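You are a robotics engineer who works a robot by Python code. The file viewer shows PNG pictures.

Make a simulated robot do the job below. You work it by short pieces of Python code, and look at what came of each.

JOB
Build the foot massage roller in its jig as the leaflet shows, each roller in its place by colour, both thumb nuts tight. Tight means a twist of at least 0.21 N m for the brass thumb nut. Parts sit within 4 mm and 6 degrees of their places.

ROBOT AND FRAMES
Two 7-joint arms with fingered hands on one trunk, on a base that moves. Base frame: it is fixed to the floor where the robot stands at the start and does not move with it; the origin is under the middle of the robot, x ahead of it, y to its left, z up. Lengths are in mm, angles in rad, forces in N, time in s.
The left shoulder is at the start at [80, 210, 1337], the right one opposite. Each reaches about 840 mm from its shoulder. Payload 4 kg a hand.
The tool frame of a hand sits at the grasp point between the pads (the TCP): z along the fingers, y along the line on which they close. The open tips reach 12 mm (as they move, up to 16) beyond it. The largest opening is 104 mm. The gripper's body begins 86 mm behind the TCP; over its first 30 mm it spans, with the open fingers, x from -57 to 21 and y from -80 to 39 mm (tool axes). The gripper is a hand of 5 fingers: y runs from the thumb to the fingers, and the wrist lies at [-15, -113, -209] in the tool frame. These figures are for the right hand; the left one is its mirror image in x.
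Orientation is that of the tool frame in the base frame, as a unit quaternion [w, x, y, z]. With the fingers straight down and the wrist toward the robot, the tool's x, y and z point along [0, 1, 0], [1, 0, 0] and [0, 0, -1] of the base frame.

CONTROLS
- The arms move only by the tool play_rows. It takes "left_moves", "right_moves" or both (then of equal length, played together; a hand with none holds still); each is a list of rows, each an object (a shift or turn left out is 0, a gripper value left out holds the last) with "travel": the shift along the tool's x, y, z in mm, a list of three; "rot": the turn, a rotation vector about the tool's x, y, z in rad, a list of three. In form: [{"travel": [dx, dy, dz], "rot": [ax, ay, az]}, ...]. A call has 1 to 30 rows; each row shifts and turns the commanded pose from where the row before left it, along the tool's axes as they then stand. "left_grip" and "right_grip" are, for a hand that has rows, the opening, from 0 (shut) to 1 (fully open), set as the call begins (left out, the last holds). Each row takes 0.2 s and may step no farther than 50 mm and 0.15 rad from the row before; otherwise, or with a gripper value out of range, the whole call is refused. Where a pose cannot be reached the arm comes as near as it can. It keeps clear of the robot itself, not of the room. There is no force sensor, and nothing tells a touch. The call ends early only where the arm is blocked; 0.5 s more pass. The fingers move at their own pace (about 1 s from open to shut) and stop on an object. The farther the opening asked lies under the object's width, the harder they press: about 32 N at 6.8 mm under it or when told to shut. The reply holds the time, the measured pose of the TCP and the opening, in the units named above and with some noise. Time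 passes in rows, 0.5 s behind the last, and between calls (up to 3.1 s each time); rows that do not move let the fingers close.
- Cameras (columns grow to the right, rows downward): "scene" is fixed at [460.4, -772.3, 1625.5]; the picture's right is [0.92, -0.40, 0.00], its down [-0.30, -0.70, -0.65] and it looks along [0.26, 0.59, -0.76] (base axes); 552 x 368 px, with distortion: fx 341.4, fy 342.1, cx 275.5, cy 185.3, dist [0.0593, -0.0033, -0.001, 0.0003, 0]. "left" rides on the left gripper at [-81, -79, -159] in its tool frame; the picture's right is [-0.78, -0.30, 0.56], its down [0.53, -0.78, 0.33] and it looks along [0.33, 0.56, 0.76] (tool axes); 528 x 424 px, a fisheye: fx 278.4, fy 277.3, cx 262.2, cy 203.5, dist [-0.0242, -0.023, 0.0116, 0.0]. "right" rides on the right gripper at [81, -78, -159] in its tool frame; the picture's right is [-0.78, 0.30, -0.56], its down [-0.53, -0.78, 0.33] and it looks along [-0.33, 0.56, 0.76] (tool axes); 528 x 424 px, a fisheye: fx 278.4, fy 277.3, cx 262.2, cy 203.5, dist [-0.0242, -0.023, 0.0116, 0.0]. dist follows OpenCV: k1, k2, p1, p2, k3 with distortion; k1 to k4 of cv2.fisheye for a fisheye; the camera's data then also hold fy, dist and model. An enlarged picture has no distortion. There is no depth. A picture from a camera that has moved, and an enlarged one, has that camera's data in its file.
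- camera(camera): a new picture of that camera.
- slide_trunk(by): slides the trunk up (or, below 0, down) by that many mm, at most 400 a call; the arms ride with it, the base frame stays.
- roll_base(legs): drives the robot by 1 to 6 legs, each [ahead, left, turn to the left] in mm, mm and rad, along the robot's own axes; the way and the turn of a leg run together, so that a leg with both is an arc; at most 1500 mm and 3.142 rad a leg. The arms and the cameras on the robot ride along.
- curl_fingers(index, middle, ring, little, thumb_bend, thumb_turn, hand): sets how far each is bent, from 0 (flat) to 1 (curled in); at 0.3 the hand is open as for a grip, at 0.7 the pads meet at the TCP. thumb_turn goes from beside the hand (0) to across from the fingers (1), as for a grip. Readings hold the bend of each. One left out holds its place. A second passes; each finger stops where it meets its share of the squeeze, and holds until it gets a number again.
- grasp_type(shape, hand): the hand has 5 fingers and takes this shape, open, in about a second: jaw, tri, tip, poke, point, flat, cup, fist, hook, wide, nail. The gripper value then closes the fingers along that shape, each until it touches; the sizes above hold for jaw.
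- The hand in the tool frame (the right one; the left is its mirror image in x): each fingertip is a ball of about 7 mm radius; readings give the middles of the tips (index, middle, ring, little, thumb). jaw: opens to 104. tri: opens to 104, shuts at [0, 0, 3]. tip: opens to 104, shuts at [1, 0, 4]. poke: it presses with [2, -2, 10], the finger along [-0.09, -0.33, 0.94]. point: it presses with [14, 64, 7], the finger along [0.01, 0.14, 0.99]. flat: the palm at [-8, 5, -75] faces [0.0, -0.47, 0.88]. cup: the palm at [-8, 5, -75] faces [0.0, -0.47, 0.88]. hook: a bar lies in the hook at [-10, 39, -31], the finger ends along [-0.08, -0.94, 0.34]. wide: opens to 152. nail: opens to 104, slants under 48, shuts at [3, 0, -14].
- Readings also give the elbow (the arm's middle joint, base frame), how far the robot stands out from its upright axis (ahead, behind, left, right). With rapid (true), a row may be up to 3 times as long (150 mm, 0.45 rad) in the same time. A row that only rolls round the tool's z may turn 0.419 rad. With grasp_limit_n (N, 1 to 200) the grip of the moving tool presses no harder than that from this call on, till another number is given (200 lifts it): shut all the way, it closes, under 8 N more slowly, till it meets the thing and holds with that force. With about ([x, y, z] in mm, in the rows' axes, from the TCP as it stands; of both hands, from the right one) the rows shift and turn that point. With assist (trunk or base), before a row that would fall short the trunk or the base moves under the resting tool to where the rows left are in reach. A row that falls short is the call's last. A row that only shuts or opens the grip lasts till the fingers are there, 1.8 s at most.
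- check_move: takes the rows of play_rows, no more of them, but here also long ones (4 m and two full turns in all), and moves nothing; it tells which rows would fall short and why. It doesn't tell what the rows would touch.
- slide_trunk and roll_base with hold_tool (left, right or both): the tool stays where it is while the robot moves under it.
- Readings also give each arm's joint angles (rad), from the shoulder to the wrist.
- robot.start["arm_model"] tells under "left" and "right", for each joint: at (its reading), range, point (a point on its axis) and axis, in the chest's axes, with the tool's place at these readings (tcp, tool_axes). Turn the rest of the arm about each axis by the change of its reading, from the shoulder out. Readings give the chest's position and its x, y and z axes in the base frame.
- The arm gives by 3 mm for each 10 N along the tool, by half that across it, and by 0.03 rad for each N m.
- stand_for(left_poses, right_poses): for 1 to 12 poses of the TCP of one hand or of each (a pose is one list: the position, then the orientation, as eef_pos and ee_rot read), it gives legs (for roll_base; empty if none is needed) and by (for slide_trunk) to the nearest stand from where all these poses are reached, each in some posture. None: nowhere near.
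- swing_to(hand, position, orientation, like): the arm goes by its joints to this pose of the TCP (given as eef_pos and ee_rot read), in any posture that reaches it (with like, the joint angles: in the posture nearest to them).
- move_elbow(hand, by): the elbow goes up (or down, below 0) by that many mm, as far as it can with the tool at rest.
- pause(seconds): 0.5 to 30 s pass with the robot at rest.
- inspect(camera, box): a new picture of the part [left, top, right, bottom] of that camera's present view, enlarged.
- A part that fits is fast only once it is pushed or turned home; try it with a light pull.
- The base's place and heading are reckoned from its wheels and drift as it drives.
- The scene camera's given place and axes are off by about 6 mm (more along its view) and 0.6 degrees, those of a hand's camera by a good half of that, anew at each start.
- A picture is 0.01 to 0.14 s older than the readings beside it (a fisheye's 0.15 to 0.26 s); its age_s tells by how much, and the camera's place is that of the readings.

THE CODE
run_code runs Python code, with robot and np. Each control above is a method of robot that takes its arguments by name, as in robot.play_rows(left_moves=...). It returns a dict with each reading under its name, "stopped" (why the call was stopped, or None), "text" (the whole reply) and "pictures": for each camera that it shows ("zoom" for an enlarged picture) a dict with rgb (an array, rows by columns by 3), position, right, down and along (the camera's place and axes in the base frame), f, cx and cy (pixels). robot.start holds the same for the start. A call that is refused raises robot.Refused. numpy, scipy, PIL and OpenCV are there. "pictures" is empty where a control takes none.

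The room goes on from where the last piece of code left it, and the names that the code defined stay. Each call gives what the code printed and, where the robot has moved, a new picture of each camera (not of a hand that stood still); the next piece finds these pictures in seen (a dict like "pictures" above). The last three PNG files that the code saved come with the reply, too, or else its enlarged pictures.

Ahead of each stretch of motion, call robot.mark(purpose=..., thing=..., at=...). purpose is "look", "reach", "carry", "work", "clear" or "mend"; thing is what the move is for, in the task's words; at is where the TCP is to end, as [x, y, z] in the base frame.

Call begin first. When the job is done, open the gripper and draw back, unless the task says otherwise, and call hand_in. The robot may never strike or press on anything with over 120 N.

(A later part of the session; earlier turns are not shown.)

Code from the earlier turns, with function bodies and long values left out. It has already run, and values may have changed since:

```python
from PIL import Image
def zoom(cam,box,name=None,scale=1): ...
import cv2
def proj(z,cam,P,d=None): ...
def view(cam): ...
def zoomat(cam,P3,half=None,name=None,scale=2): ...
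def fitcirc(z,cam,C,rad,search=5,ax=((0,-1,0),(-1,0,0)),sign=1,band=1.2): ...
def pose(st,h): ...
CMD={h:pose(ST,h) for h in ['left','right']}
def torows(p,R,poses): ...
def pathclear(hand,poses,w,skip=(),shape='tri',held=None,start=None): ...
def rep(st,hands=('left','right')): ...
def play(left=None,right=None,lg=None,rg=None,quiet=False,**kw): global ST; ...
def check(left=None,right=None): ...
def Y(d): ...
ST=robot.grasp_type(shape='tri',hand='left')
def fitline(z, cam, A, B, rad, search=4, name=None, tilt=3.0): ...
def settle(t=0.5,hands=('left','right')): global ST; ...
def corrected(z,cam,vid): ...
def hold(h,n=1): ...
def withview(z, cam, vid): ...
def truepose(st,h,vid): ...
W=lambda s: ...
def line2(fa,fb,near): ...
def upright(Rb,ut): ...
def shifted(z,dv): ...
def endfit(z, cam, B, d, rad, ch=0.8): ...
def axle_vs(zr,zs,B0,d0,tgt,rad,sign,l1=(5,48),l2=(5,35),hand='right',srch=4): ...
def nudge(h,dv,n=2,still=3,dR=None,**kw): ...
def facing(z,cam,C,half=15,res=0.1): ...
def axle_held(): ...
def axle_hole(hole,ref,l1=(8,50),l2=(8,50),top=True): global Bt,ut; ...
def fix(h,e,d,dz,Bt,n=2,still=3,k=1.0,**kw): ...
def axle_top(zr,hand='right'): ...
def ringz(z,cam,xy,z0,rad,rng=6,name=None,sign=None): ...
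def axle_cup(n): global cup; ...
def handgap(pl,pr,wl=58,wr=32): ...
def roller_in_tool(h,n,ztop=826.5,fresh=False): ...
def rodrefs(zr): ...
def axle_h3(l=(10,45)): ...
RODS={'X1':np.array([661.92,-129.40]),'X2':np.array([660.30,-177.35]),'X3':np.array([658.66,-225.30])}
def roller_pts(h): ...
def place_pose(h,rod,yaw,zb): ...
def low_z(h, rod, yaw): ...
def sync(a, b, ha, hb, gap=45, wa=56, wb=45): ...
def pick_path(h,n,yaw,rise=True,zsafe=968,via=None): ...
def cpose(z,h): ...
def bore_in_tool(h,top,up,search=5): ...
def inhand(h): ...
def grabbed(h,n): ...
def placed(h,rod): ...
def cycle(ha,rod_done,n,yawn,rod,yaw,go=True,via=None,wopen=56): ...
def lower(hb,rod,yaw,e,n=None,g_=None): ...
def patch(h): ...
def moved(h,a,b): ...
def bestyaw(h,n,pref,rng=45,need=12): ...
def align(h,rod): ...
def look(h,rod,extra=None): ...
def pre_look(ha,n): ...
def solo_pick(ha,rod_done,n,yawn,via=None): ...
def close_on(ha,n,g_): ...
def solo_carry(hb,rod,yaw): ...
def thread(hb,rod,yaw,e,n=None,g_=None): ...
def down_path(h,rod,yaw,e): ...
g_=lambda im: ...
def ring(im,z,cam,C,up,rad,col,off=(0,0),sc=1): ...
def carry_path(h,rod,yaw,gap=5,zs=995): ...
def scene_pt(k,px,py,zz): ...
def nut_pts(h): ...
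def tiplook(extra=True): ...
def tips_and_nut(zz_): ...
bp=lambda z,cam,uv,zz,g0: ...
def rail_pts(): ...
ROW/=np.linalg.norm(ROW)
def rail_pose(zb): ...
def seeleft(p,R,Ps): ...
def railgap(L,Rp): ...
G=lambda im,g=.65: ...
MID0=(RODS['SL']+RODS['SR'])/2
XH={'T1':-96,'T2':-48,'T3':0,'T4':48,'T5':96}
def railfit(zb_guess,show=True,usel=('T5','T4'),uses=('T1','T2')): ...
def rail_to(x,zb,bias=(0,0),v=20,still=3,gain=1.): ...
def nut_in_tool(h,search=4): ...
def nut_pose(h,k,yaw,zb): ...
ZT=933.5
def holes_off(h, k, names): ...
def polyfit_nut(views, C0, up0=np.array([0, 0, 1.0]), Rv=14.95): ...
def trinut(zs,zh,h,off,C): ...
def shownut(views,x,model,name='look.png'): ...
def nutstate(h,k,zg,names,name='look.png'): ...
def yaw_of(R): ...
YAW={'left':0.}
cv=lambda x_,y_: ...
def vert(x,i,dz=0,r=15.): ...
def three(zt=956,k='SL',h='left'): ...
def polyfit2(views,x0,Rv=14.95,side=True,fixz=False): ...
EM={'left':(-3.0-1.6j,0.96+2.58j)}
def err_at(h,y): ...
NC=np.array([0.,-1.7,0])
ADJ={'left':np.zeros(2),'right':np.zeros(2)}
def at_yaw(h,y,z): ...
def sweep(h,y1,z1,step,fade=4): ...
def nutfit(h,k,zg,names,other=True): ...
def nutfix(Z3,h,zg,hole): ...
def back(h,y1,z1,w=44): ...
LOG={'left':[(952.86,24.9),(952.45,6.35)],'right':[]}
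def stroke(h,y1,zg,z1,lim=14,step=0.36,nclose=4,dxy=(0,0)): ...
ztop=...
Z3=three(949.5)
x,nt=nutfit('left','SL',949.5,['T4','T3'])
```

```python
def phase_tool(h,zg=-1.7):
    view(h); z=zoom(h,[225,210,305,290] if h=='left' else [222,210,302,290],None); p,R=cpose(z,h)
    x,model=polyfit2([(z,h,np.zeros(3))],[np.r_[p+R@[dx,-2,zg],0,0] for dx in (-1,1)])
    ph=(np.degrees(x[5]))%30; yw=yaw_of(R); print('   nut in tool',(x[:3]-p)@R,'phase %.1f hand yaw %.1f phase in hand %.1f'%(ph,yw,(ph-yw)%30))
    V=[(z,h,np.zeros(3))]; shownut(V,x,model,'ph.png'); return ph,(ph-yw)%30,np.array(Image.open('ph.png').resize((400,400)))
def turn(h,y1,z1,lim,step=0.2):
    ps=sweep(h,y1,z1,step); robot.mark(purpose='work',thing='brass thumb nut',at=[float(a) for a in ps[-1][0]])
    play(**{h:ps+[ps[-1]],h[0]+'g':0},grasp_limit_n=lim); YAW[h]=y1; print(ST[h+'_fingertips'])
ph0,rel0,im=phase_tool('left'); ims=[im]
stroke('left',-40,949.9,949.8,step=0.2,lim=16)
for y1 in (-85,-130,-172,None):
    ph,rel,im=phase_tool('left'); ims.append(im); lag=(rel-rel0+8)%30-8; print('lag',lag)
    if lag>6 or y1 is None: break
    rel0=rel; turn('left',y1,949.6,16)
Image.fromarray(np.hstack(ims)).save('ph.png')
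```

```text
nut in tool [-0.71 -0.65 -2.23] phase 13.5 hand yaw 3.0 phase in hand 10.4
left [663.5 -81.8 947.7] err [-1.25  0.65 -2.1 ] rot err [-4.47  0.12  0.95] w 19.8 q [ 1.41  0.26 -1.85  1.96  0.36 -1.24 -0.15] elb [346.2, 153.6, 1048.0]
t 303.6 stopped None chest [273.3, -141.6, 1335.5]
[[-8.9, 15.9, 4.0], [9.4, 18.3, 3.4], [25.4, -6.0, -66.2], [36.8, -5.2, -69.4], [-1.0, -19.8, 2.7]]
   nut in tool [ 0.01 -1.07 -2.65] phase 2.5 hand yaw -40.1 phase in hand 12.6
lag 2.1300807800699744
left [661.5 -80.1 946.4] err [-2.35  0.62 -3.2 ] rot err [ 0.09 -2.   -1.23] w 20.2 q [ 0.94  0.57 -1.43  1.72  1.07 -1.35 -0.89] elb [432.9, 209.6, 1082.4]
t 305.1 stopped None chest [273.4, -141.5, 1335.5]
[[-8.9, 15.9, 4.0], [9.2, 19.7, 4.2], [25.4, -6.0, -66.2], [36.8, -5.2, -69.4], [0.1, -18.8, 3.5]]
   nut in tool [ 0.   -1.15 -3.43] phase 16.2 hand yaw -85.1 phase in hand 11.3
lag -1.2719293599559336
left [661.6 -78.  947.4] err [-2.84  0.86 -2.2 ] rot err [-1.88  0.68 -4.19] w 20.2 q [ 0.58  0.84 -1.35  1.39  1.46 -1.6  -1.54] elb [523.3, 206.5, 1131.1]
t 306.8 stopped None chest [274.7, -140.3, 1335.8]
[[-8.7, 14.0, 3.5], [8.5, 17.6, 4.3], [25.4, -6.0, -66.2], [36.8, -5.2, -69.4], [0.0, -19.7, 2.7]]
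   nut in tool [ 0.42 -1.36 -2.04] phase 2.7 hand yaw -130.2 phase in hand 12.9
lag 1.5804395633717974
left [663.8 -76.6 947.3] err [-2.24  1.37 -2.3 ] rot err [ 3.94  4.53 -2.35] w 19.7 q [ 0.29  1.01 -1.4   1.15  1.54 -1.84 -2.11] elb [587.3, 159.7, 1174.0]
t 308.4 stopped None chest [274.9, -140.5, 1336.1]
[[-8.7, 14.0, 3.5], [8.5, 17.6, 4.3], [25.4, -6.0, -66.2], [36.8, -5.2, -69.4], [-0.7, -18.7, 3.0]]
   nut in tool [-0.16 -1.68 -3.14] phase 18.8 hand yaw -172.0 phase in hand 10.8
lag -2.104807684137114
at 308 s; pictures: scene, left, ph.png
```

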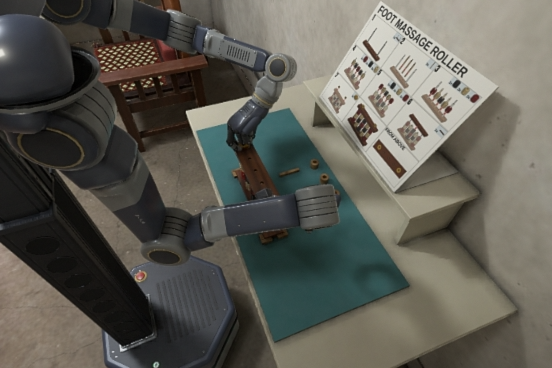

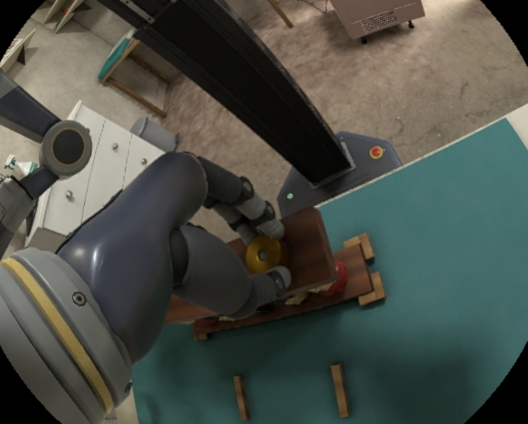

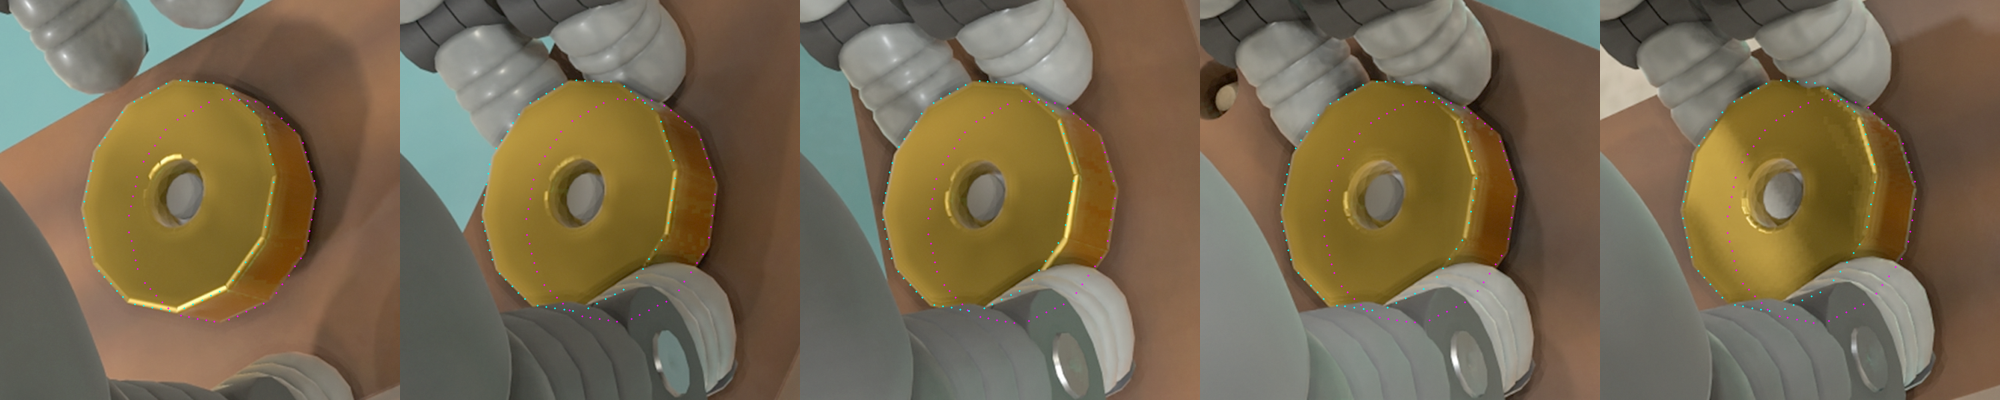

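```python
back('left',3,949.8,44)
x,nt=nutfit('left','SL',949.0,['T4','T3']); LOG['left'].append((round(x[2],2),round(np.degrees(x[5])%30,1))); print(LOG['left'][-3:])
```

```text
left [663.8 -82.3 947.5] err [-2.72  0.75 -2.3 ] rot err [-4.28  1.3   1.38] w 44.0 q [ 1.49  0.1  -2.16  1.97 -0.35 -1.42  0.72] elb [338.6, 111.9, 1037.9]
t 312.3 stopped None chest [272.4, -141.5, 1336.2]
   T4 scene [-0.49 -0.58] 4.80 0.85 left [-0.7   0.29] 4.80 1.00
   T3 scene [ 0.04 -0.58] 4.82 0.88 left [0.01 0.31] 4.82 1.00
nut top [663.34 -82.14 949.03] off rod [-0.55 -0.39] tilt/phase [-0.46 -0.12 19.48] in tool [-0.59  0.15 -1.72] true-cmd [-3.37  1.5  -2.49]
[(np.float64(950.24), np.float64(9.7)), (np.float64(949.66), np.float64(13.9)), (np.float64(949.03), np.float64(19.5))]
at 312 s; pictures: scene, left, look.png
```

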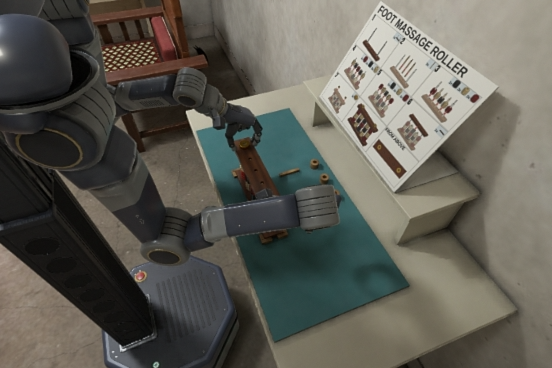

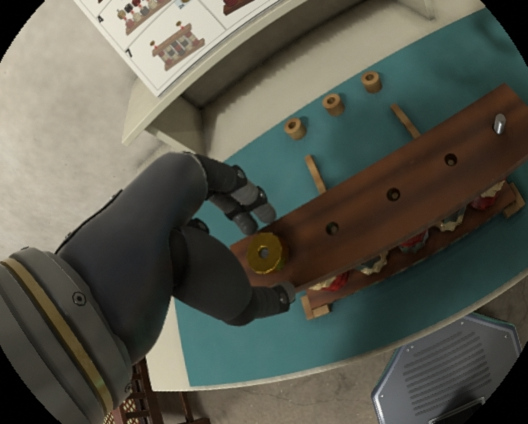

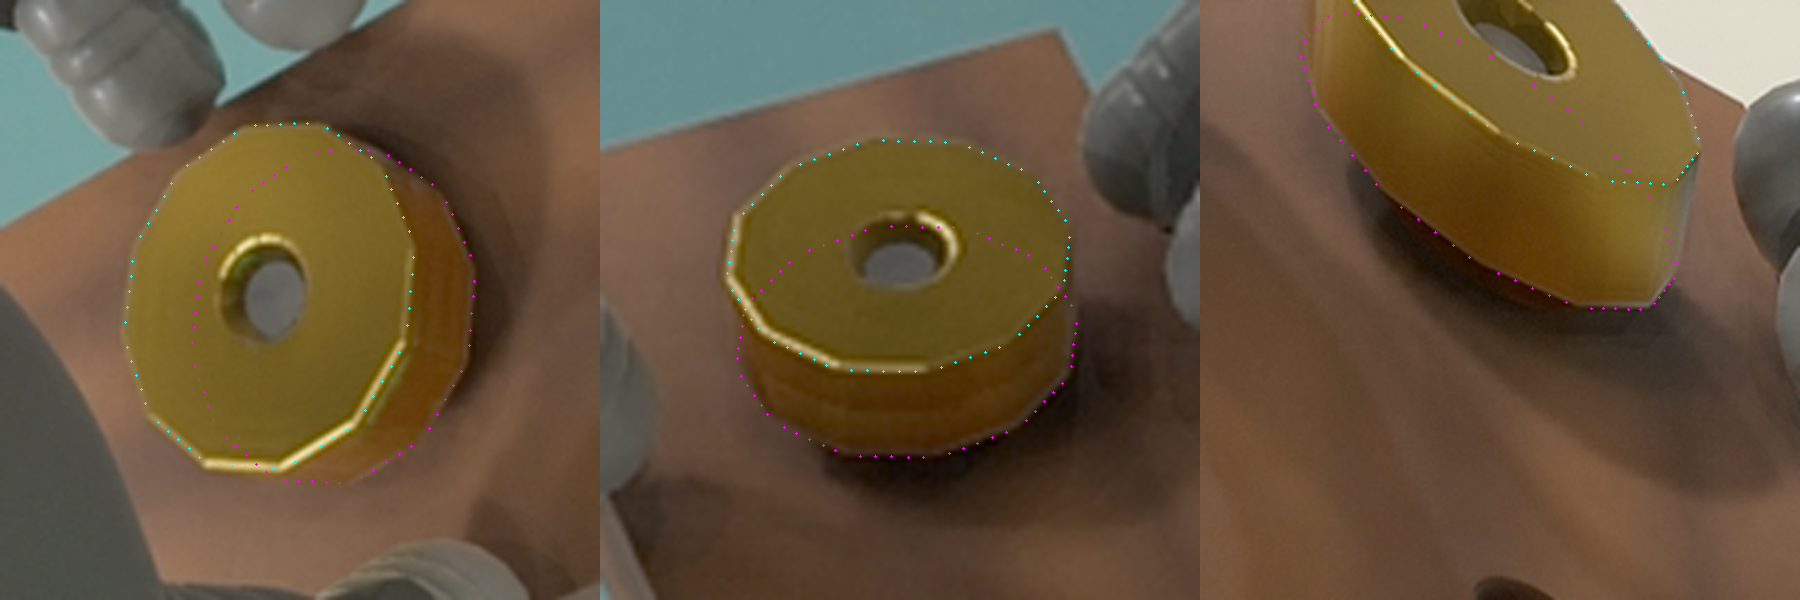

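```python
ADJ['left']=np.array([0.3,-0.5])
ph0,rel0,im=phase_tool('left'); ims=[im]
stroke('left',-40,949.7,949.6,step=0.2,lim=16)
for y1 in (-85,-130,-172,None):
    ph,rel,im=phase_tool('left'); ims.append(im); lag=(rel-rel0+6)%30-6; print('lag',lag)
    if lag>5 or y1 is None: break
    rel0=rel; turn('left',y1,949.5,16)
Image.fromarray(np.hstack(ims)).save('ph.png')
```

```text
nut in tool [-0.9  -0.33 -2.55] phase 18.9 hand yaw 3.0 phase in hand 15.9
left [662.4 -82.2 949.6] err [-2.65  0.75  0.  ] rot err [ 5.44  2.53 -1.71] w 21.7 q [ 1.36  0.29 -1.84  1.97  0.36 -1.23 -0.11] elb [353.5, 161.5, 1050.5]
t 315.4 stopped None chest [272.5, -141.4, 1336.2]
[[-9.5, 16.5, 4.5], [9.1, 20.0, 3.2], [24.8, -4.2, -65.9], [36.9, -5.0, -69.9], [-1.6, -16.8, 2.7]]
   nut in tool [-0.15 -1.01 -3.38] phase 18.0 hand yaw -40.1 phase in hand 28.1
lag 12.176166087885811
at 315 s; pictures: scene, left, ph.png
```

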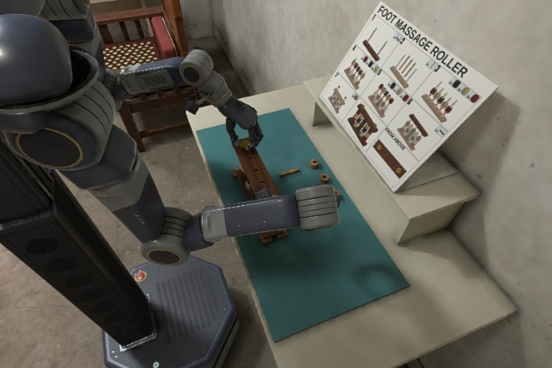

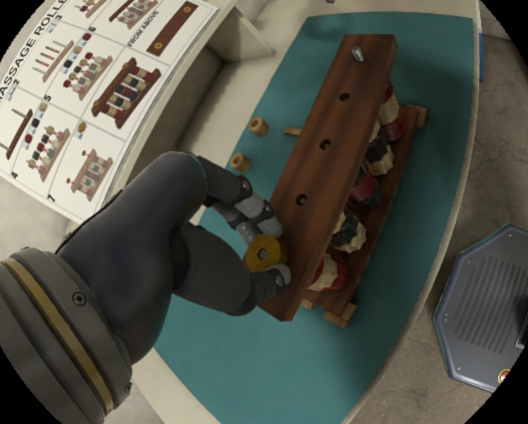

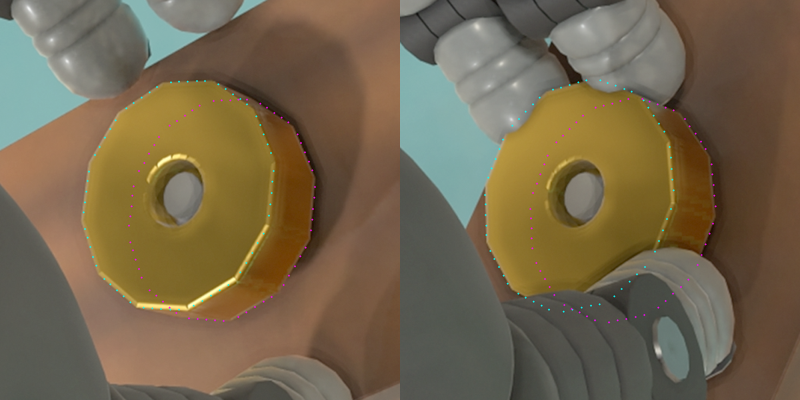

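```python
h='left'; pg,Rg=at_yaw(h,YAW[h],947.6)
robot.mark(purpose='reach',thing='brass thumb nut',at=[float(a) for a in pg])
play(left=hold(h,1)+[(pg,Rg)]*2,lg=38)
ph0,rel0,im0=phase_tool(h)
zs=zoomat('scene',np.r_[RODS['SL'],945],46); uv=proj(zs,'scene',np.r_[RODS['SL'],946]); x0,y0=int(uv[0])-80,int(uv[1])-85
a=cv2.resize(G(zs['rgb'][y0:y0+160,x0:x0+160]),(400,400),interpolation=cv2.INTER_CUBIC)
play(left=hold(h,4),lg=0,grasp_limit_n=32); print(ST['left_fingertips'])
ph1,rel1,im1=phase_tool(h)
Image.fromarray(np.hstack([a,im0,im1])).save('ph.png')
```

```text
left [662.2 -82.  945.7] err [-2.85  0.95 -1.9 ] rot err [6.28 0.72 2.76] w 37.5 q [ 1.37  0.3  -1.86  1.96  0.36 -1.22 -0.1 ] elb [354.6, 164.9, 1050.5]
t 317.2 stopped None chest [272.4, -141.5, 1336.2]
   nut in tool [-0.49 -1.38 -5.68] phase 16.5 hand yaw -40.0 phase in hand 26.5
left [662.7 -82.2 945.5] err [-2.35  0.75 -2.1 ] rot err [6.28 0.72 2.76] w 14.8 q [ 1.37  0.3  -1.85  1.96  0.36 -1.22 -0.11] elb [353.9, 165.4, 1052.8]
t 319.3 stopped None chest [272.1, -141.7, 1336.2]
[[-13.3, 4.3, 1.1], [11.9, 19.3, 3.8], [25.7, -5.7, -64.2], [36.6, -6.2, -70.0], [-3.4, -14.3, 2.8]]
   nut in tool [ 1.35 -2.11 -1.51] phase 7.1 hand yaw -40.1 phase in hand 17.2
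at 320 s; pictures: scene, left, ph.png
```

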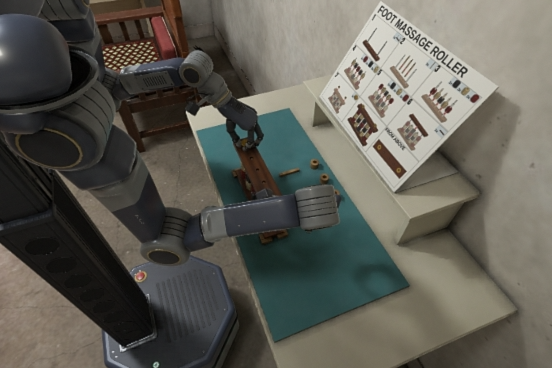

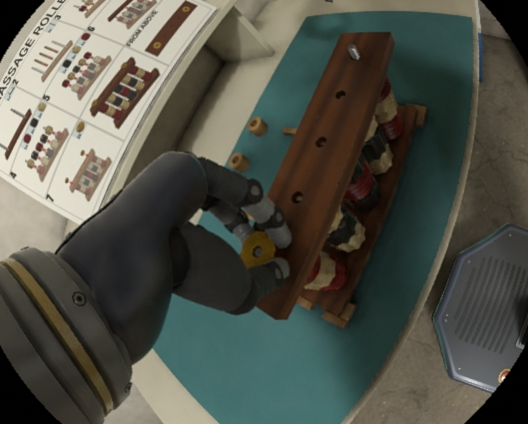

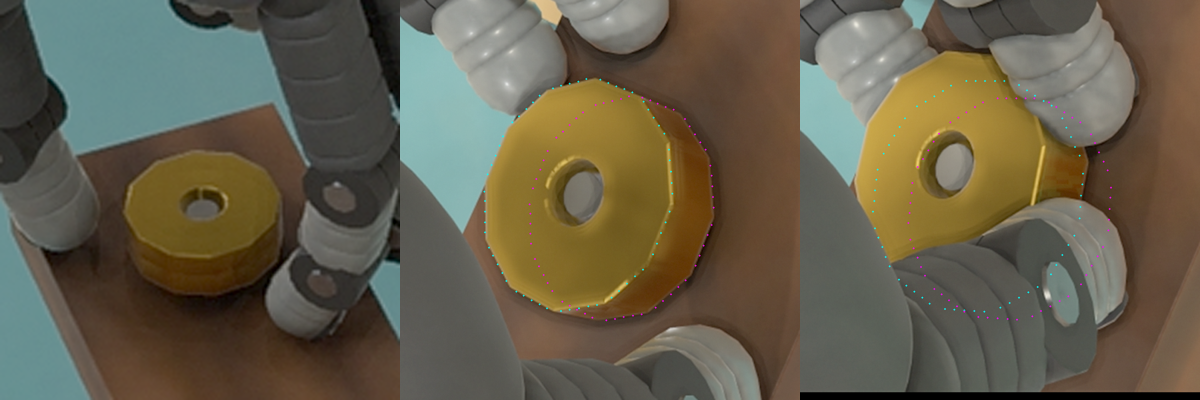

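```python
view('scene'); zs=zoomat('scene',np.r_[MID0,ZT]+20*ROW,46)
for n in ['T4','T3','T2']:
    C=np.r_[MID0,ZT]+XH[n]*ROW; a=fitcirc(zs,'scene',C,4.8,6); print(n,a[0]-C,a[1:3])
Z3=three(948.8); x=nutfix(Z3,'left',948.8,'T4'); import os; os.replace('look.png','fit.png'); Z3=three(948.8)
```

```text
T4 [4.5  0.09 0.  ] (np.float64(4.799022014134414), np.float64(0.7638888888888888))
T3 [ 4.98 -0.03  0.  ] (np.float64(4.797539847191159), np.float64(0.875))
T2 [ 5.45 -0.05  0.  ] (np.float64(4.824157613798178), np.float64(0.9583333333333334))
hole [4.44 0.05] (np.float64(4.908214362135945), np.float64(0.7916666666666666)) (np.float64(4.767177572187409), np.float64(0.7083333333333334))
nut top [664.42 -81.95 948.55] off rod [ 0.53 -0.2 ] tilt [ 3.76 -7.81] phase 13.051536894472276
at 320 s; pictures: fit.png, look.png
```

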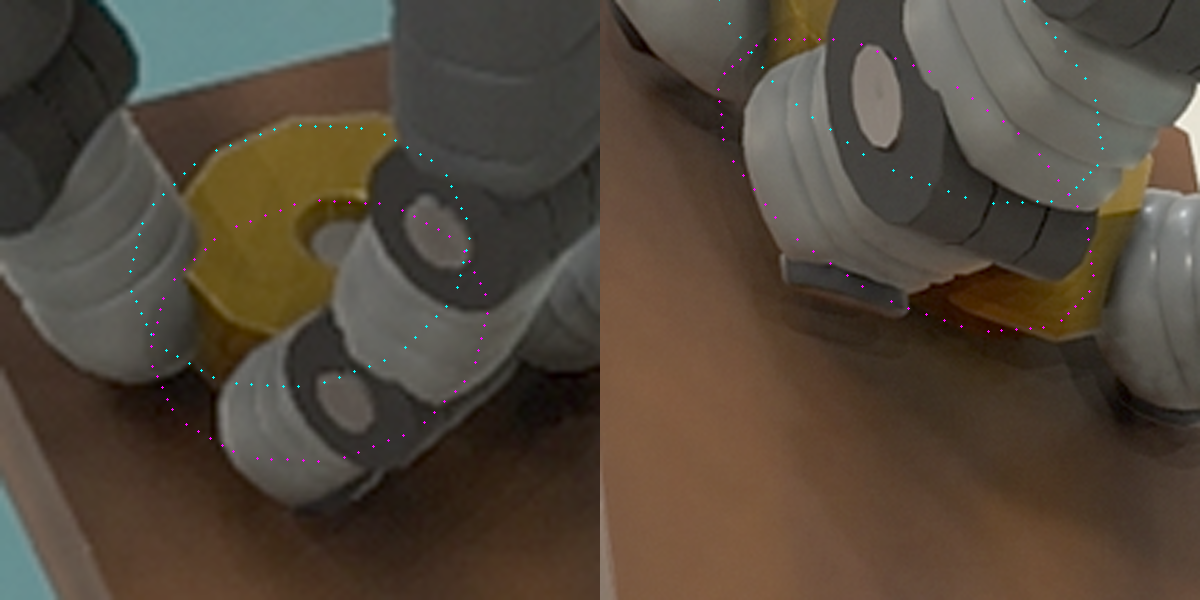

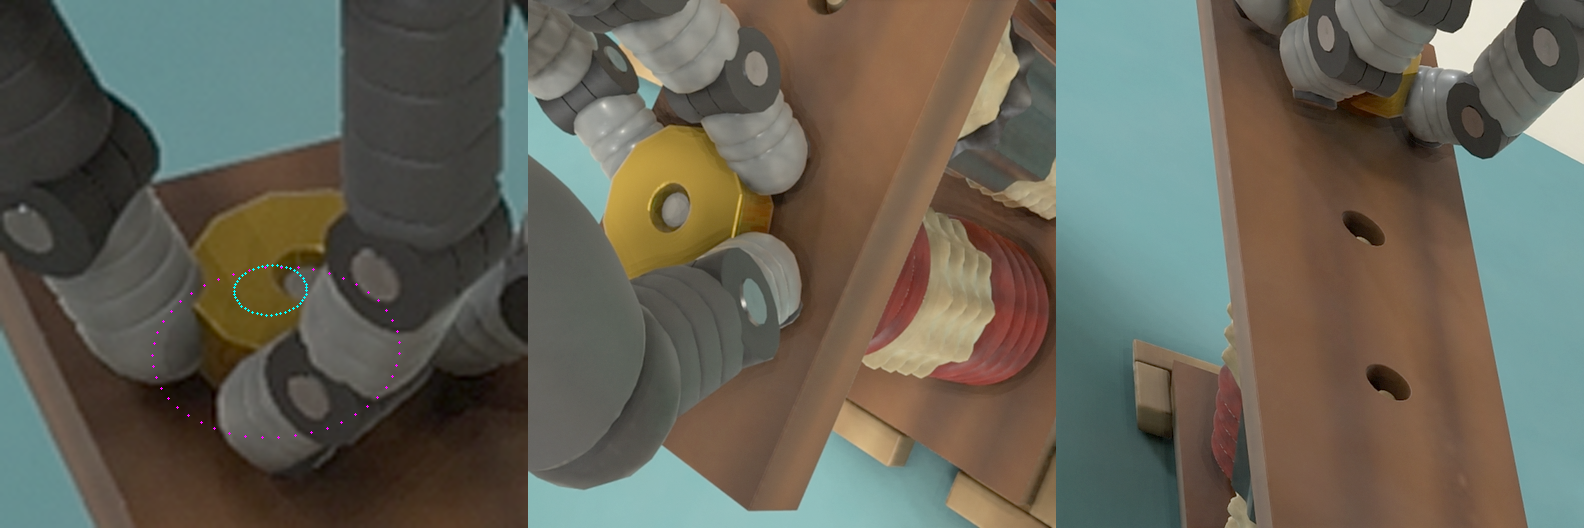

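```python
robot.mark(purpose='mend',thing='brass thumb nut',at=[float(a) for a in CMD['left'][0]])
play(left=hold('left',3),lg=36,grasp_limit_n=20); print(ST['left_fingertips'])
view('scene'); zs=zoomat('scene',np.r_[MID0,ZT]+20*ROW,46)
for n in ['T4','T3','T2']:
    C=np.r_[MID0,ZT]+XH[n]*ROW; a=fitcirc(zs,'scene',C,4.8,6); print(n,a[0]-C,a[1:3])
ph0,rel0,im0=phase_tool('left',-3.5)
Z3=three(948.8)
```

```text
left [662.3 -82.5 945.6] err [-2.75  0.45 -2.  ] rot err [ 1.81  0.85 -0.86] w 37.3 q [ 1.37  0.3  -1.86  1.96  0.36 -1.22 -0.1 ] elb [350.5, 163.8, 1053.2]
t 321.2 stopped None chest [272.5, -141.5, 1336.2]
[[-9.1, 24.8, 4.1], [9.1, 26.4, 4.1], [24.5, -7.9, -55.0], [35.7, -8.2, -61.8], [0.4, -25.5, 3.0]]
T4 [-0.67 -0.46  0.  ] (np.float64(4.791149733160888), np.float64(0.8194444444444444))
T3 [-0.24 -0.46  0.  ] (np.float64(4.793535338793762), np.float64(0.9305555555555556))
T2 [ 0.19 -0.43  0.  ] (np.float64(4.8168840021411405), np.float64(0.9305555555555556))
   nut in tool [ 0.18 -1.36 -5.79] phase 2.7 hand yaw -40.1 phase in hand 12.8
at 321 s; pictures: scene, left, ph.png, look.png
```

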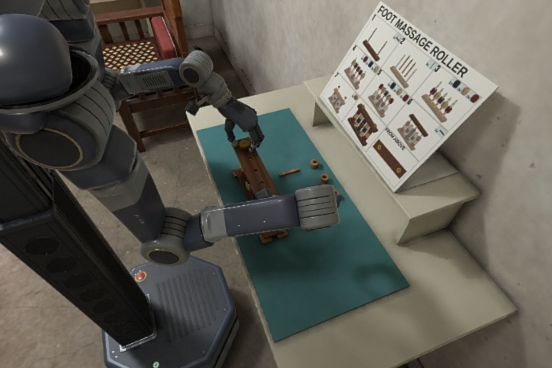

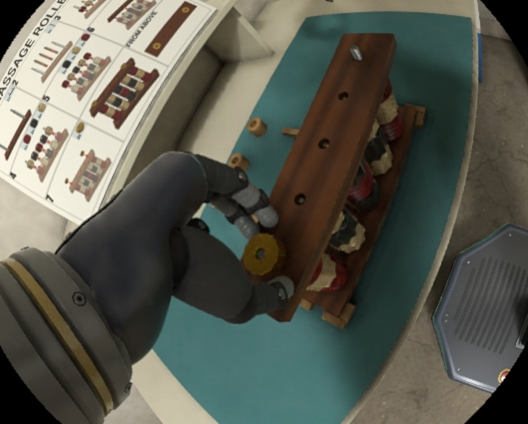

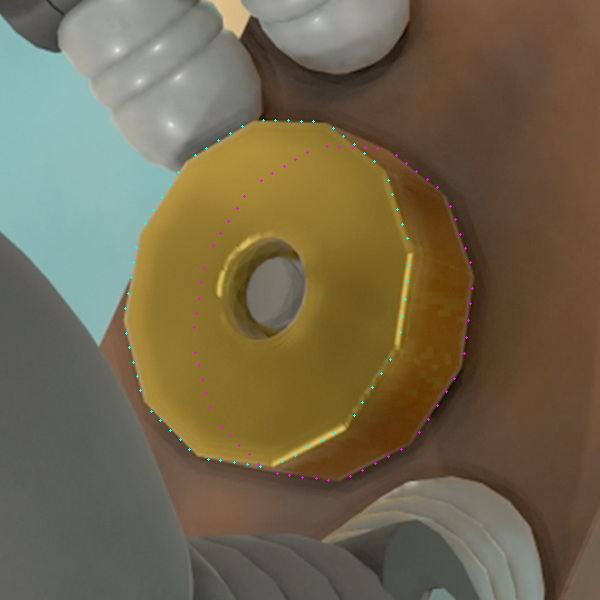

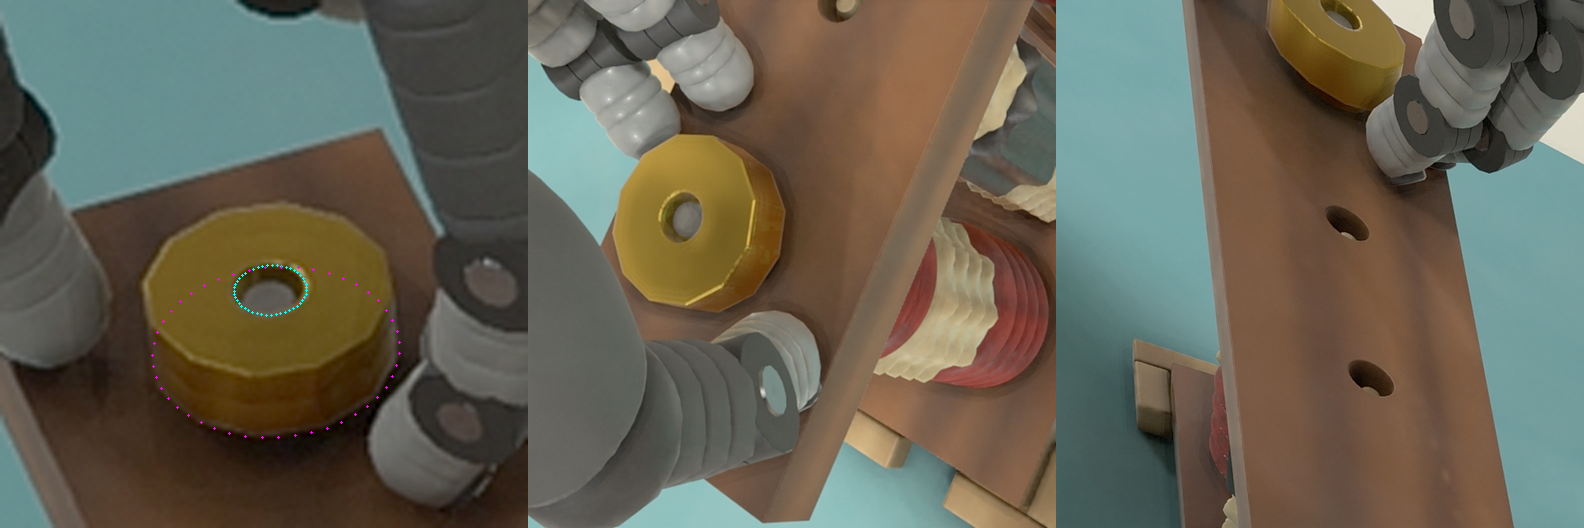

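```python
ims=[im0]; ADJ['left']=np.array([0.3,-0.2])
def frame_off():
    view('scene'); zs=zoomat('scene',np.r_[MID0,ZT],46); C=np.r_[MID0,ZT]; a=fitcirc(zs,'scene',C,4.8,6); print('   frame off',a[0][:2]-C[:2],'%.2f %.2f'%a[1:3]); return a[0][:2]-C[:2]
stroke('left',-60,948.0,947.8,step=0.12,lim=19,nclose=3)
ph,rel,im=phase_tool('left',-3.5); ims.append(im); print('nut turned (mod 30)',(ph0-ph)%30); frame_off()
Image.fromarray(np.hstack(ims)).save('ph.png')
```

```text
left [661.1 -81.3 945.3] err [-3.38  0.68 -2.5 ] rot err [5.28 3.49 4.69] w 21.6 q [ 1.16  0.43 -1.63  1.88  0.72 -1.24 -0.46] elb [385.2, 189.6, 1066.2]
t 324.5 stopped None chest [272.7, -141.2, 1336.2]
[[-8.8, 15.1, 3.4], [9.0, 18.2, 3.5], [24.8, -3.9, -64.9], [35.9, -5.3, -69.8], [0.1, -17.7, 2.0]]
   nut in tool [ 0.42 -0.82 -4.66] phase 10.8 hand yaw -59.9 phase in hand 10.7
nut turned (mod 30) 21.864927333855036
   frame off [-0.19 -0.42] 4.79 0.92
at 325 s; pictures: scene, left, ph.png
```

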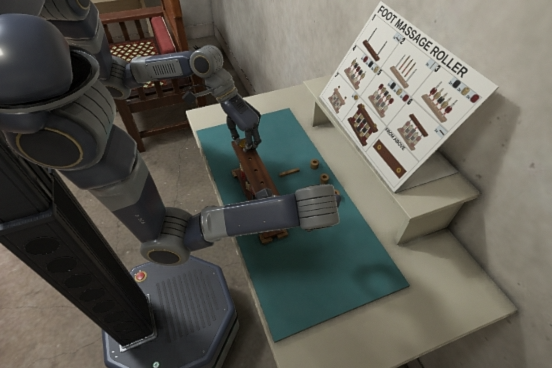

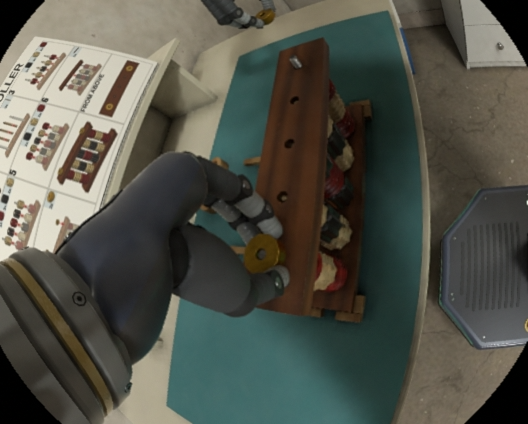

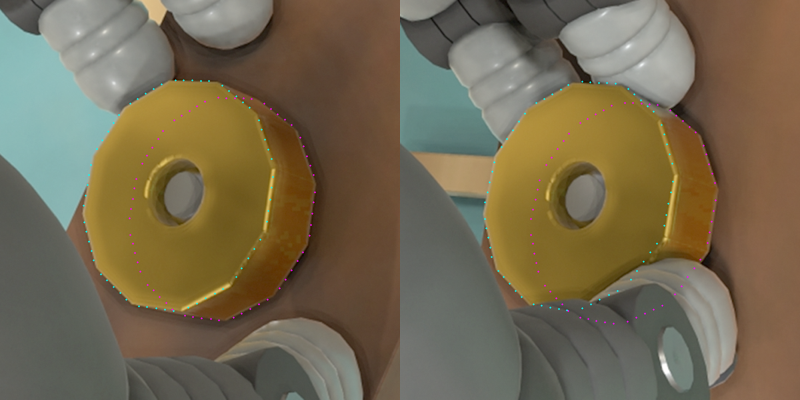

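```python
ims=[im]
for y1 in (-84,-108,-132,-156,-176):
    rel0=rel; turn('left',y1,947.8,19,step=0.16)
    ph,rel,im=phase_tool('left',-3.5); ims.append(im); lag=(rel-rel0+4)%30-4; print('lag',lag); fo=frame_off()
    if lag>4 or np.abs(fo).max()>2.5: break
Image.fromarray(np.hstack(ims[-5:])).save('ph.png')
```

```text
left [660.5 -80.3 946.4] err [-3.65  0.67 -1.4 ] rot err [1.89 2.1  3.28] w 20.1 q [ 0.96  0.61 -1.49  1.72  1.09 -1.3  -0.84] elb [436.9, 219.6, 1091.9]
t 325.9 stopped None chest [273.7, -141.5, 1336.2]
[[-8.8, 15.1, 3.4], [10.4, 18.1, 4.9], [24.8, -3.9, -64.9], [35.9, -5.3, -69.8], [0.1, -17.7, 2.0]]
   nut in tool [ 1.03 -1.29 -4.23] phase 19.1 hand yaw -83.9 phase in hand 13.0
lag 2.2712676448588667
   frame off [-0.2 -0.5] 4.80 0.93
left [660.5 -80.2 946.6] err [-3.76 -0.29 -1.2 ] rot err [4.58 3.33 4.91] w 20.3 q [ 0.76  0.75 -1.41  1.55  1.34 -1.43 -1.22] elb [484.6, 222.6, 1113.9]
t 327.0 stopped None chest [274.2, -141.3, 1336.2]
[[-7.6, 13.2, 3.0], [8.0, 18.7, 2.7], [24.8, -3.9, -64.9], [35.9, -5.3, -69.8], [0.1, -19.2, 3.1]]
   nut in tool [ 0.95 -1.73 -3.62] phase 22.4 hand yaw -107.9 phase in hand 10.3
lag -2.6905971289962167
   frame off [-0.22 -0.59] 4.79 0.90
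left [661.9 -77.9 945.3] err [-2.89  1.09 -2.5 ] rot err [ 0.    0.   -3.46] w 20.5 q [ 0.57  0.87 -1.38  1.36  1.5  -1.58 -1.58] elb [532.7, 208.0, 1138.7]
t 328.3 stopped None chest [273.7, -141.1, 1337.1]
[[-7.6, 13.2, 3.0], [8.6, 17.7, 4.4], [24.8, -3.9, -64.9], [35.9, -5.3, -69.8], [0.1, -19.2, 3.1]]
   nut in tool [ 0.21 -2.47 -4.84] phase 28.8 hand yaw -132.4 phase in hand 11.2
lag 0.8357219754364849
   frame off [ 0.   -0.67] 4.79 0.94
left [663.6 -76.8 946.1] err [-2.05  1.57 -1.7 ] rot err [-2.27  3.86  1.43] w 20.5 q [ 0.4   0.98 -1.4   1.21  1.57 -1.73 -1.9 ] elb [574.8, 181.8, 1165.9]
t 329.7 stopped None chest [274.0, -139.4, 1336.8]
[[-9.8, 14.9, 2.5], [9.0, 17.6, 3.9], [24.8, -3.9, -64.9], [35.9, -5.3, -69.8], [-1.0, -18.0, 1.7]]
   nut in tool [ 0.62 -1.45 -3.32] phase 8.2 hand yaw -155.9 phase in hand 14.1
lag 2.942409678757258
   frame off [-0.29 -0.62] 4.79 0.93
left [664.3 -76.2 946.2] err [-2.21  1.96 -1.6 ] rot err [ 2.63  5.75 -0.48] w 20.6 q [ 0.27  1.03 -1.43  1.13  1.55 -1.84 -2.17] elb [596.2, 151.9, 1181.9]
t 330.9 stopped None chest [274.2, -139.8, 1336.7]
[[-9.8, 14.9, 2.5], [8.7, 18.1, 2.9], [24.8, -3.9, -64.9], [35.9, -5.3, -69.8], [0.5, -18.7, 1.5]]
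   nut in tool [-0.08 -1.64 -4.31] phase 13.5 hand yaw -176.2 phase in hand 9.7
lag 25.59114678542079
   frame off [-0.75 -0.52] 4.80 0.86
at 331 s; pictures: scene, left, ph.png
```

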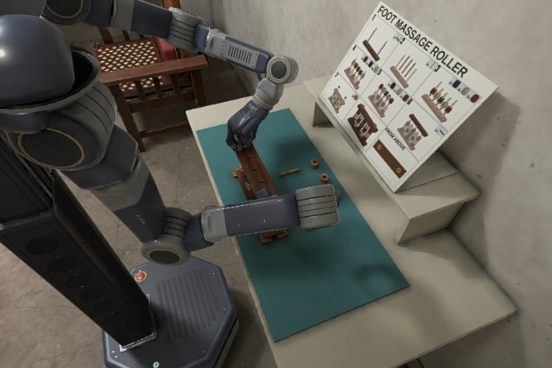

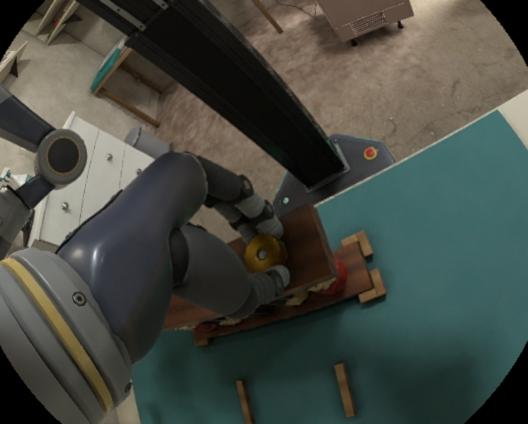

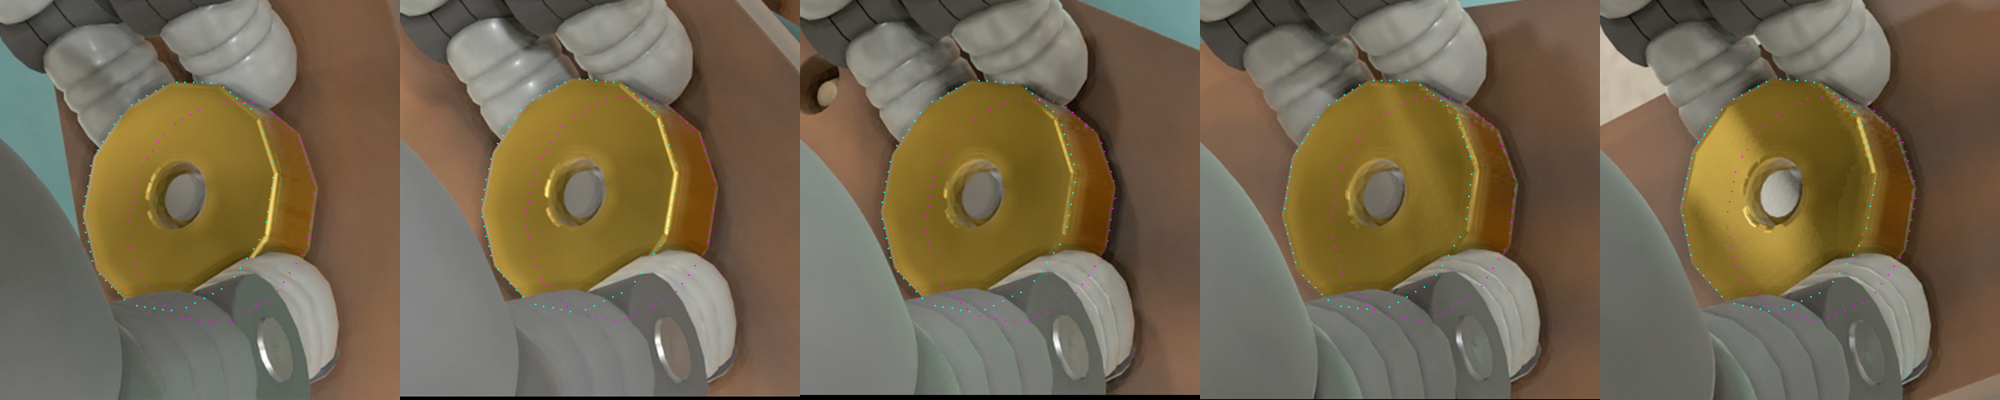

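```python
back('left',3,948.2,44)
x,nt=nutfit('left','SL',948.4,['T4','T3']); LOG['left'].append((round(x[2],2),round(np.degrees(x[5])%30,1))); print(LOG['left'][-3:])
zo=zoom('right',[140,0,185,36],None); Image.fromarray(np.clip(G(cv2.resize(zo['rgb'],None,fx=1.6,fy=1.6,interpolation=cv2.INTER_CUBIC),.5)*1.3,0,255).astype(np.uint8)).save('gap.png')
```

```text
left [664.2 -83.6 946.6] err [-2.62 -0.35 -1.6 ] rot err [2.75 2.9  2.83] w 44.4 q [ 1.44  0.09 -2.12  1.96 -0.36 -1.43  0.73] elb [340.4, 107.4, 1037.3]
t 334.8 stopped None chest [273.2, -142.7, 1336.4]
   T4 scene [-0.92 -0.52] 4.79 0.83 left [-1.42  0.74] 4.82 1.00
   T3 scene [-0.42 -0.57] 4.81 0.92 left [-1.08  0.66] 4.81 1.00
nut top [663.3  -81.98 948.57] off rod [-0.59 -0.23] tilt/phase [-0.39 -0.35 14.03] in tool [ 0.97  0.09 -2.43] true-cmd [-3.57  0.3  -2.06]
[(np.float64(949.66), np.float64(13.9)), (np.float64(949.03), np.float64(19.5)), (np.float64(948.57), np.float64(14.0))]
at 335 s; pictures: scene, left, look.png, gap.png
```

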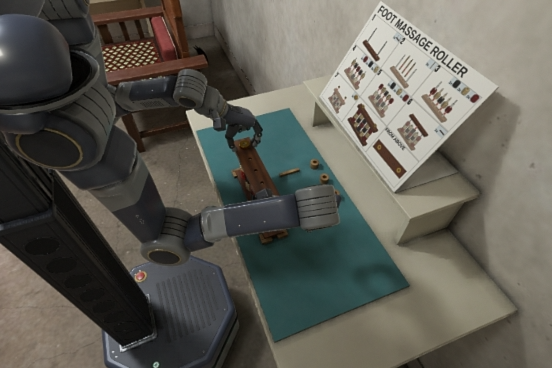

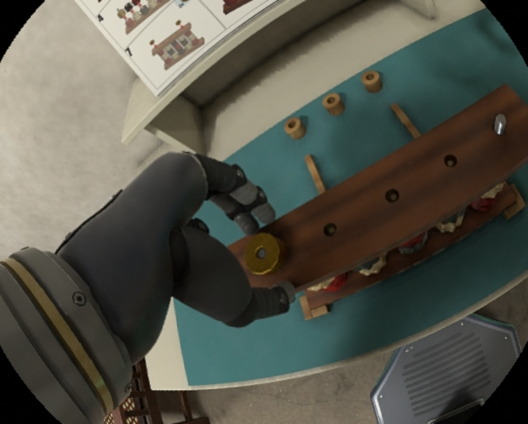

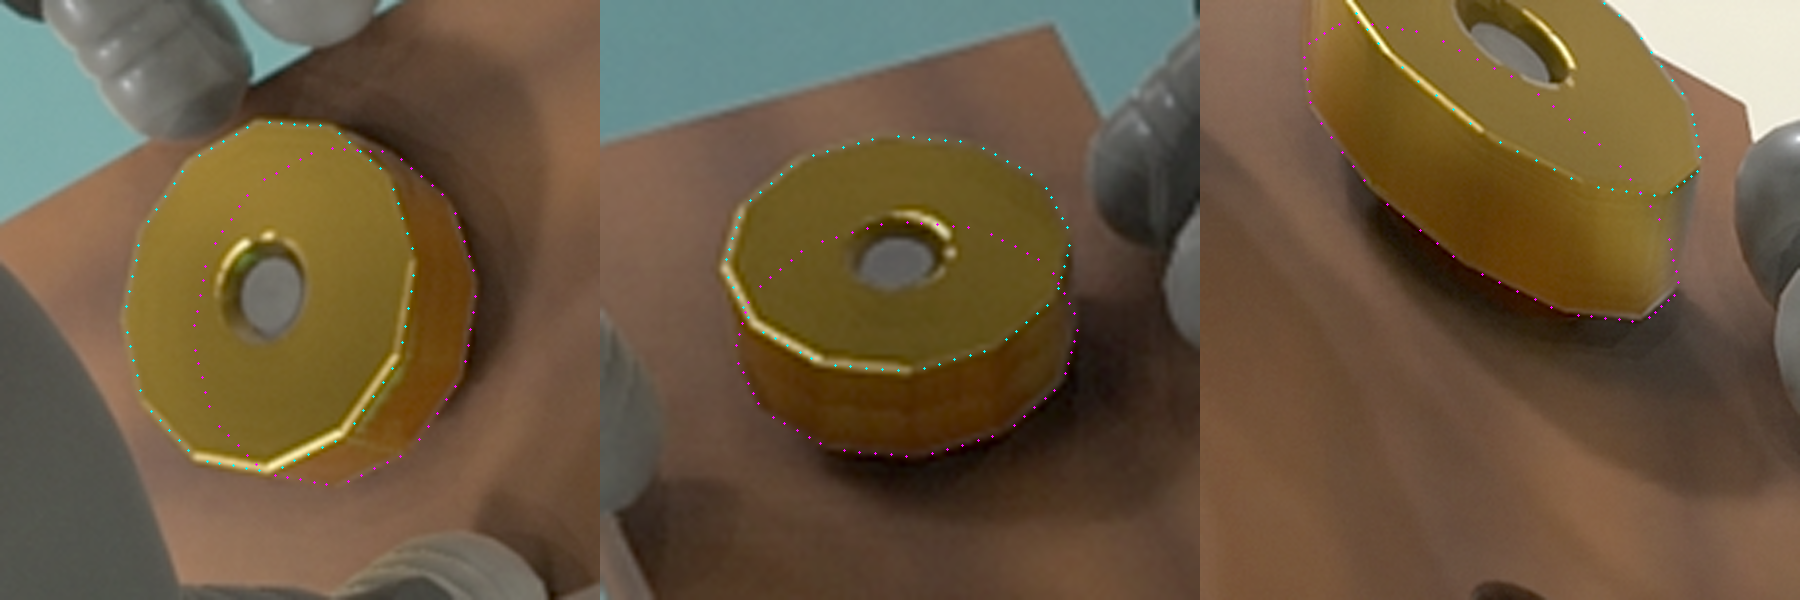

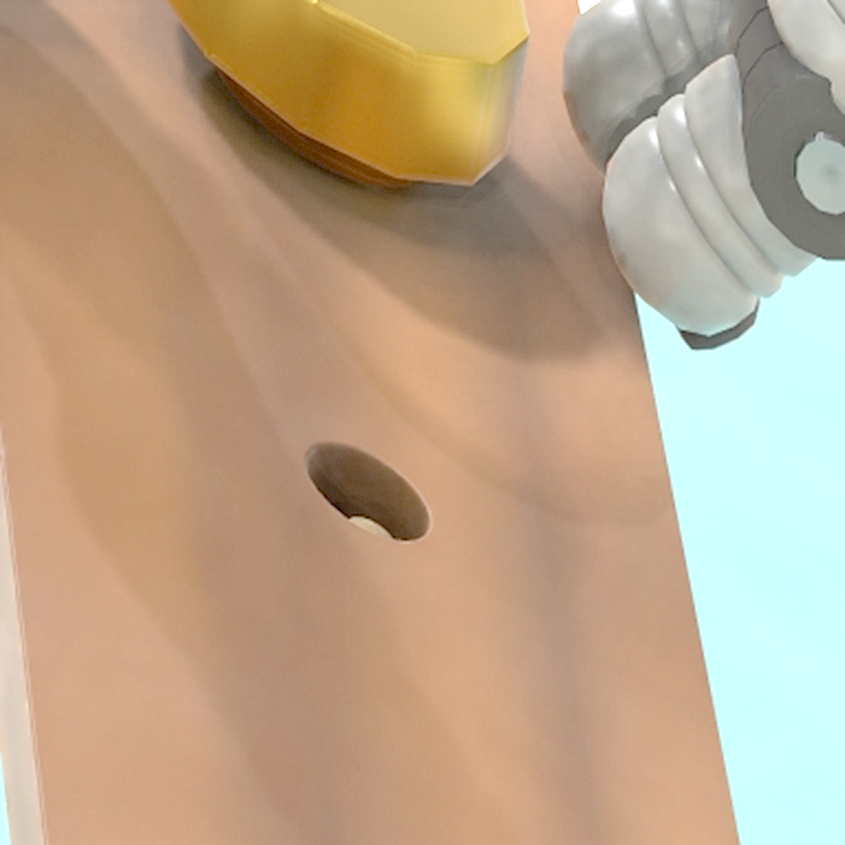

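```python
def tighten(h,ys,zg,lim=19,first=True,rel0=None):
    ims=[]
    for i,y1 in enumerate(ys):
        if i==0 and first: stroke(h,y1,zg,zg-0.1,step=0.2,lim=lim,nclose=4,dxy=DXY)
        else: turn(h,y1,zg-0.2,lim,step=0.2)
        ph,rel,im=phase_tool(h,-3.5); ims.append(im); fo=frame_off()
        lag=0 if rel0 is None else (rel-rel0+6)%30-6; print('lag',lag); rel0=rel
        if lag>6 or np.abs(fo).max()>2.8 or ST['stopped']: break
    Image.fromarray(np.hstack(ims[-5:])).save('ph.png'); return rel
DXY=(1.2,0.3)
rel=tighten('left',[-38,-83,-128,-173],948.0)
```

```text
left [662.3 -84.1 946. ] err [-2.82 -1.39 -1.9 ] rot err [ 4.47 -0.04 -0.85] w 18.8 q [ 1.4   0.28 -1.89  1.97  0.32 -1.22 -0.07] elb [347.9, 157.2, 1050.0]
t 337.6 stopped None chest [273.2, -142.8, 1336.0]
[[-7.3, 15.2, 3.5], [10.0, 17.8, 3.6], [25.0, -5.2, -65.0], [36.9, -5.8, -68.7], [-1.2, -18.2, 4.0]]
   nut in tool [ 0.56 -1.04 -3.93] phase 4.7 hand yaw -38.0 phase in hand 12.7
   frame off [-0.37 -0.52] 4.79 0.92
lag 0
left [661.4 -79.4 945.3] err [-2.76  1.61 -2.5 ] rot err [ 3.87  2.24 -0.08] w 18.1 q [ 0.97  0.58 -1.48  1.73  1.06 -1.31 -0.84] elb [429.3, 214.0, 1085.1]
t 339.0 stopped None chest [273.9, -141.1, 1336.2]
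[[-7.3, 15.2, 3.5], [10.0, 17.8, 3.6], [25.2, -4.1, -66.9], [36.9, -5.8, -68.7], [-0.3, -18.0, 2.6]]
   nut in tool [ 0.89 -1.19 -4.36] phase 18.0 hand yaw -83.1 phase in hand 11.1
   frame off [ 0.08 -0.46] 4.78 0.92
lag -1.5857569942242833
left [661.6 -77.4 946.3] err [-3.08  1.73 -1.5 ] rot err [ 3.78 -1.3  -3.05] w 18.1 q [ 0.6   0.84 -1.36  1.4   1.45 -1.58 -1.52] elb [523.8, 208.1, 1133.0]
t 340.4 stopped None chest [272.9, -141.3, 1335.6]
[[-7.3, 15.2, 3.5], [10.0, 17.8, 3.6], [25.2, -4.1, -66.9], [36.9, -5.8, -68.7], [-0.3, -18.0, 2.6]]
   nut in tool [ 0.53 -1.56 -4.49] phase 4.3 hand yaw -128.3 phase in hand 12.6
   frame off [-0.   -0.72] 4.80 0.92
lag 1.5116034915157854
left [664.3 -77.3 947.1] err [-2.08  0.87 -0.7 ] rot err [-4.32  1.15  5.13] w 19.0 q [ 0.29  1.02 -1.43  1.15  1.55 -1.82 -2.12] elb [590.6, 160.5, 1177.8]
t 341.9 stopped None chest [273.2, -141.6, 1335.8]
[[-7.3, 15.2, 3.5], [9.2, 15.7, 3.8], [25.2, -4.1, -66.9], [36.9, -5.8, -68.7], [-4.0, -18.0, 2.8]]
   nut in tool [-1.12 -2.48 -3.12] phase 0.7 hand yaw -172.8 phase in hand 23.5
   frame off [-0.54 -0.76] 4.80 0.83
lag 10.893289633896245
at 342 s; pictures: scene, left, ph.png
```

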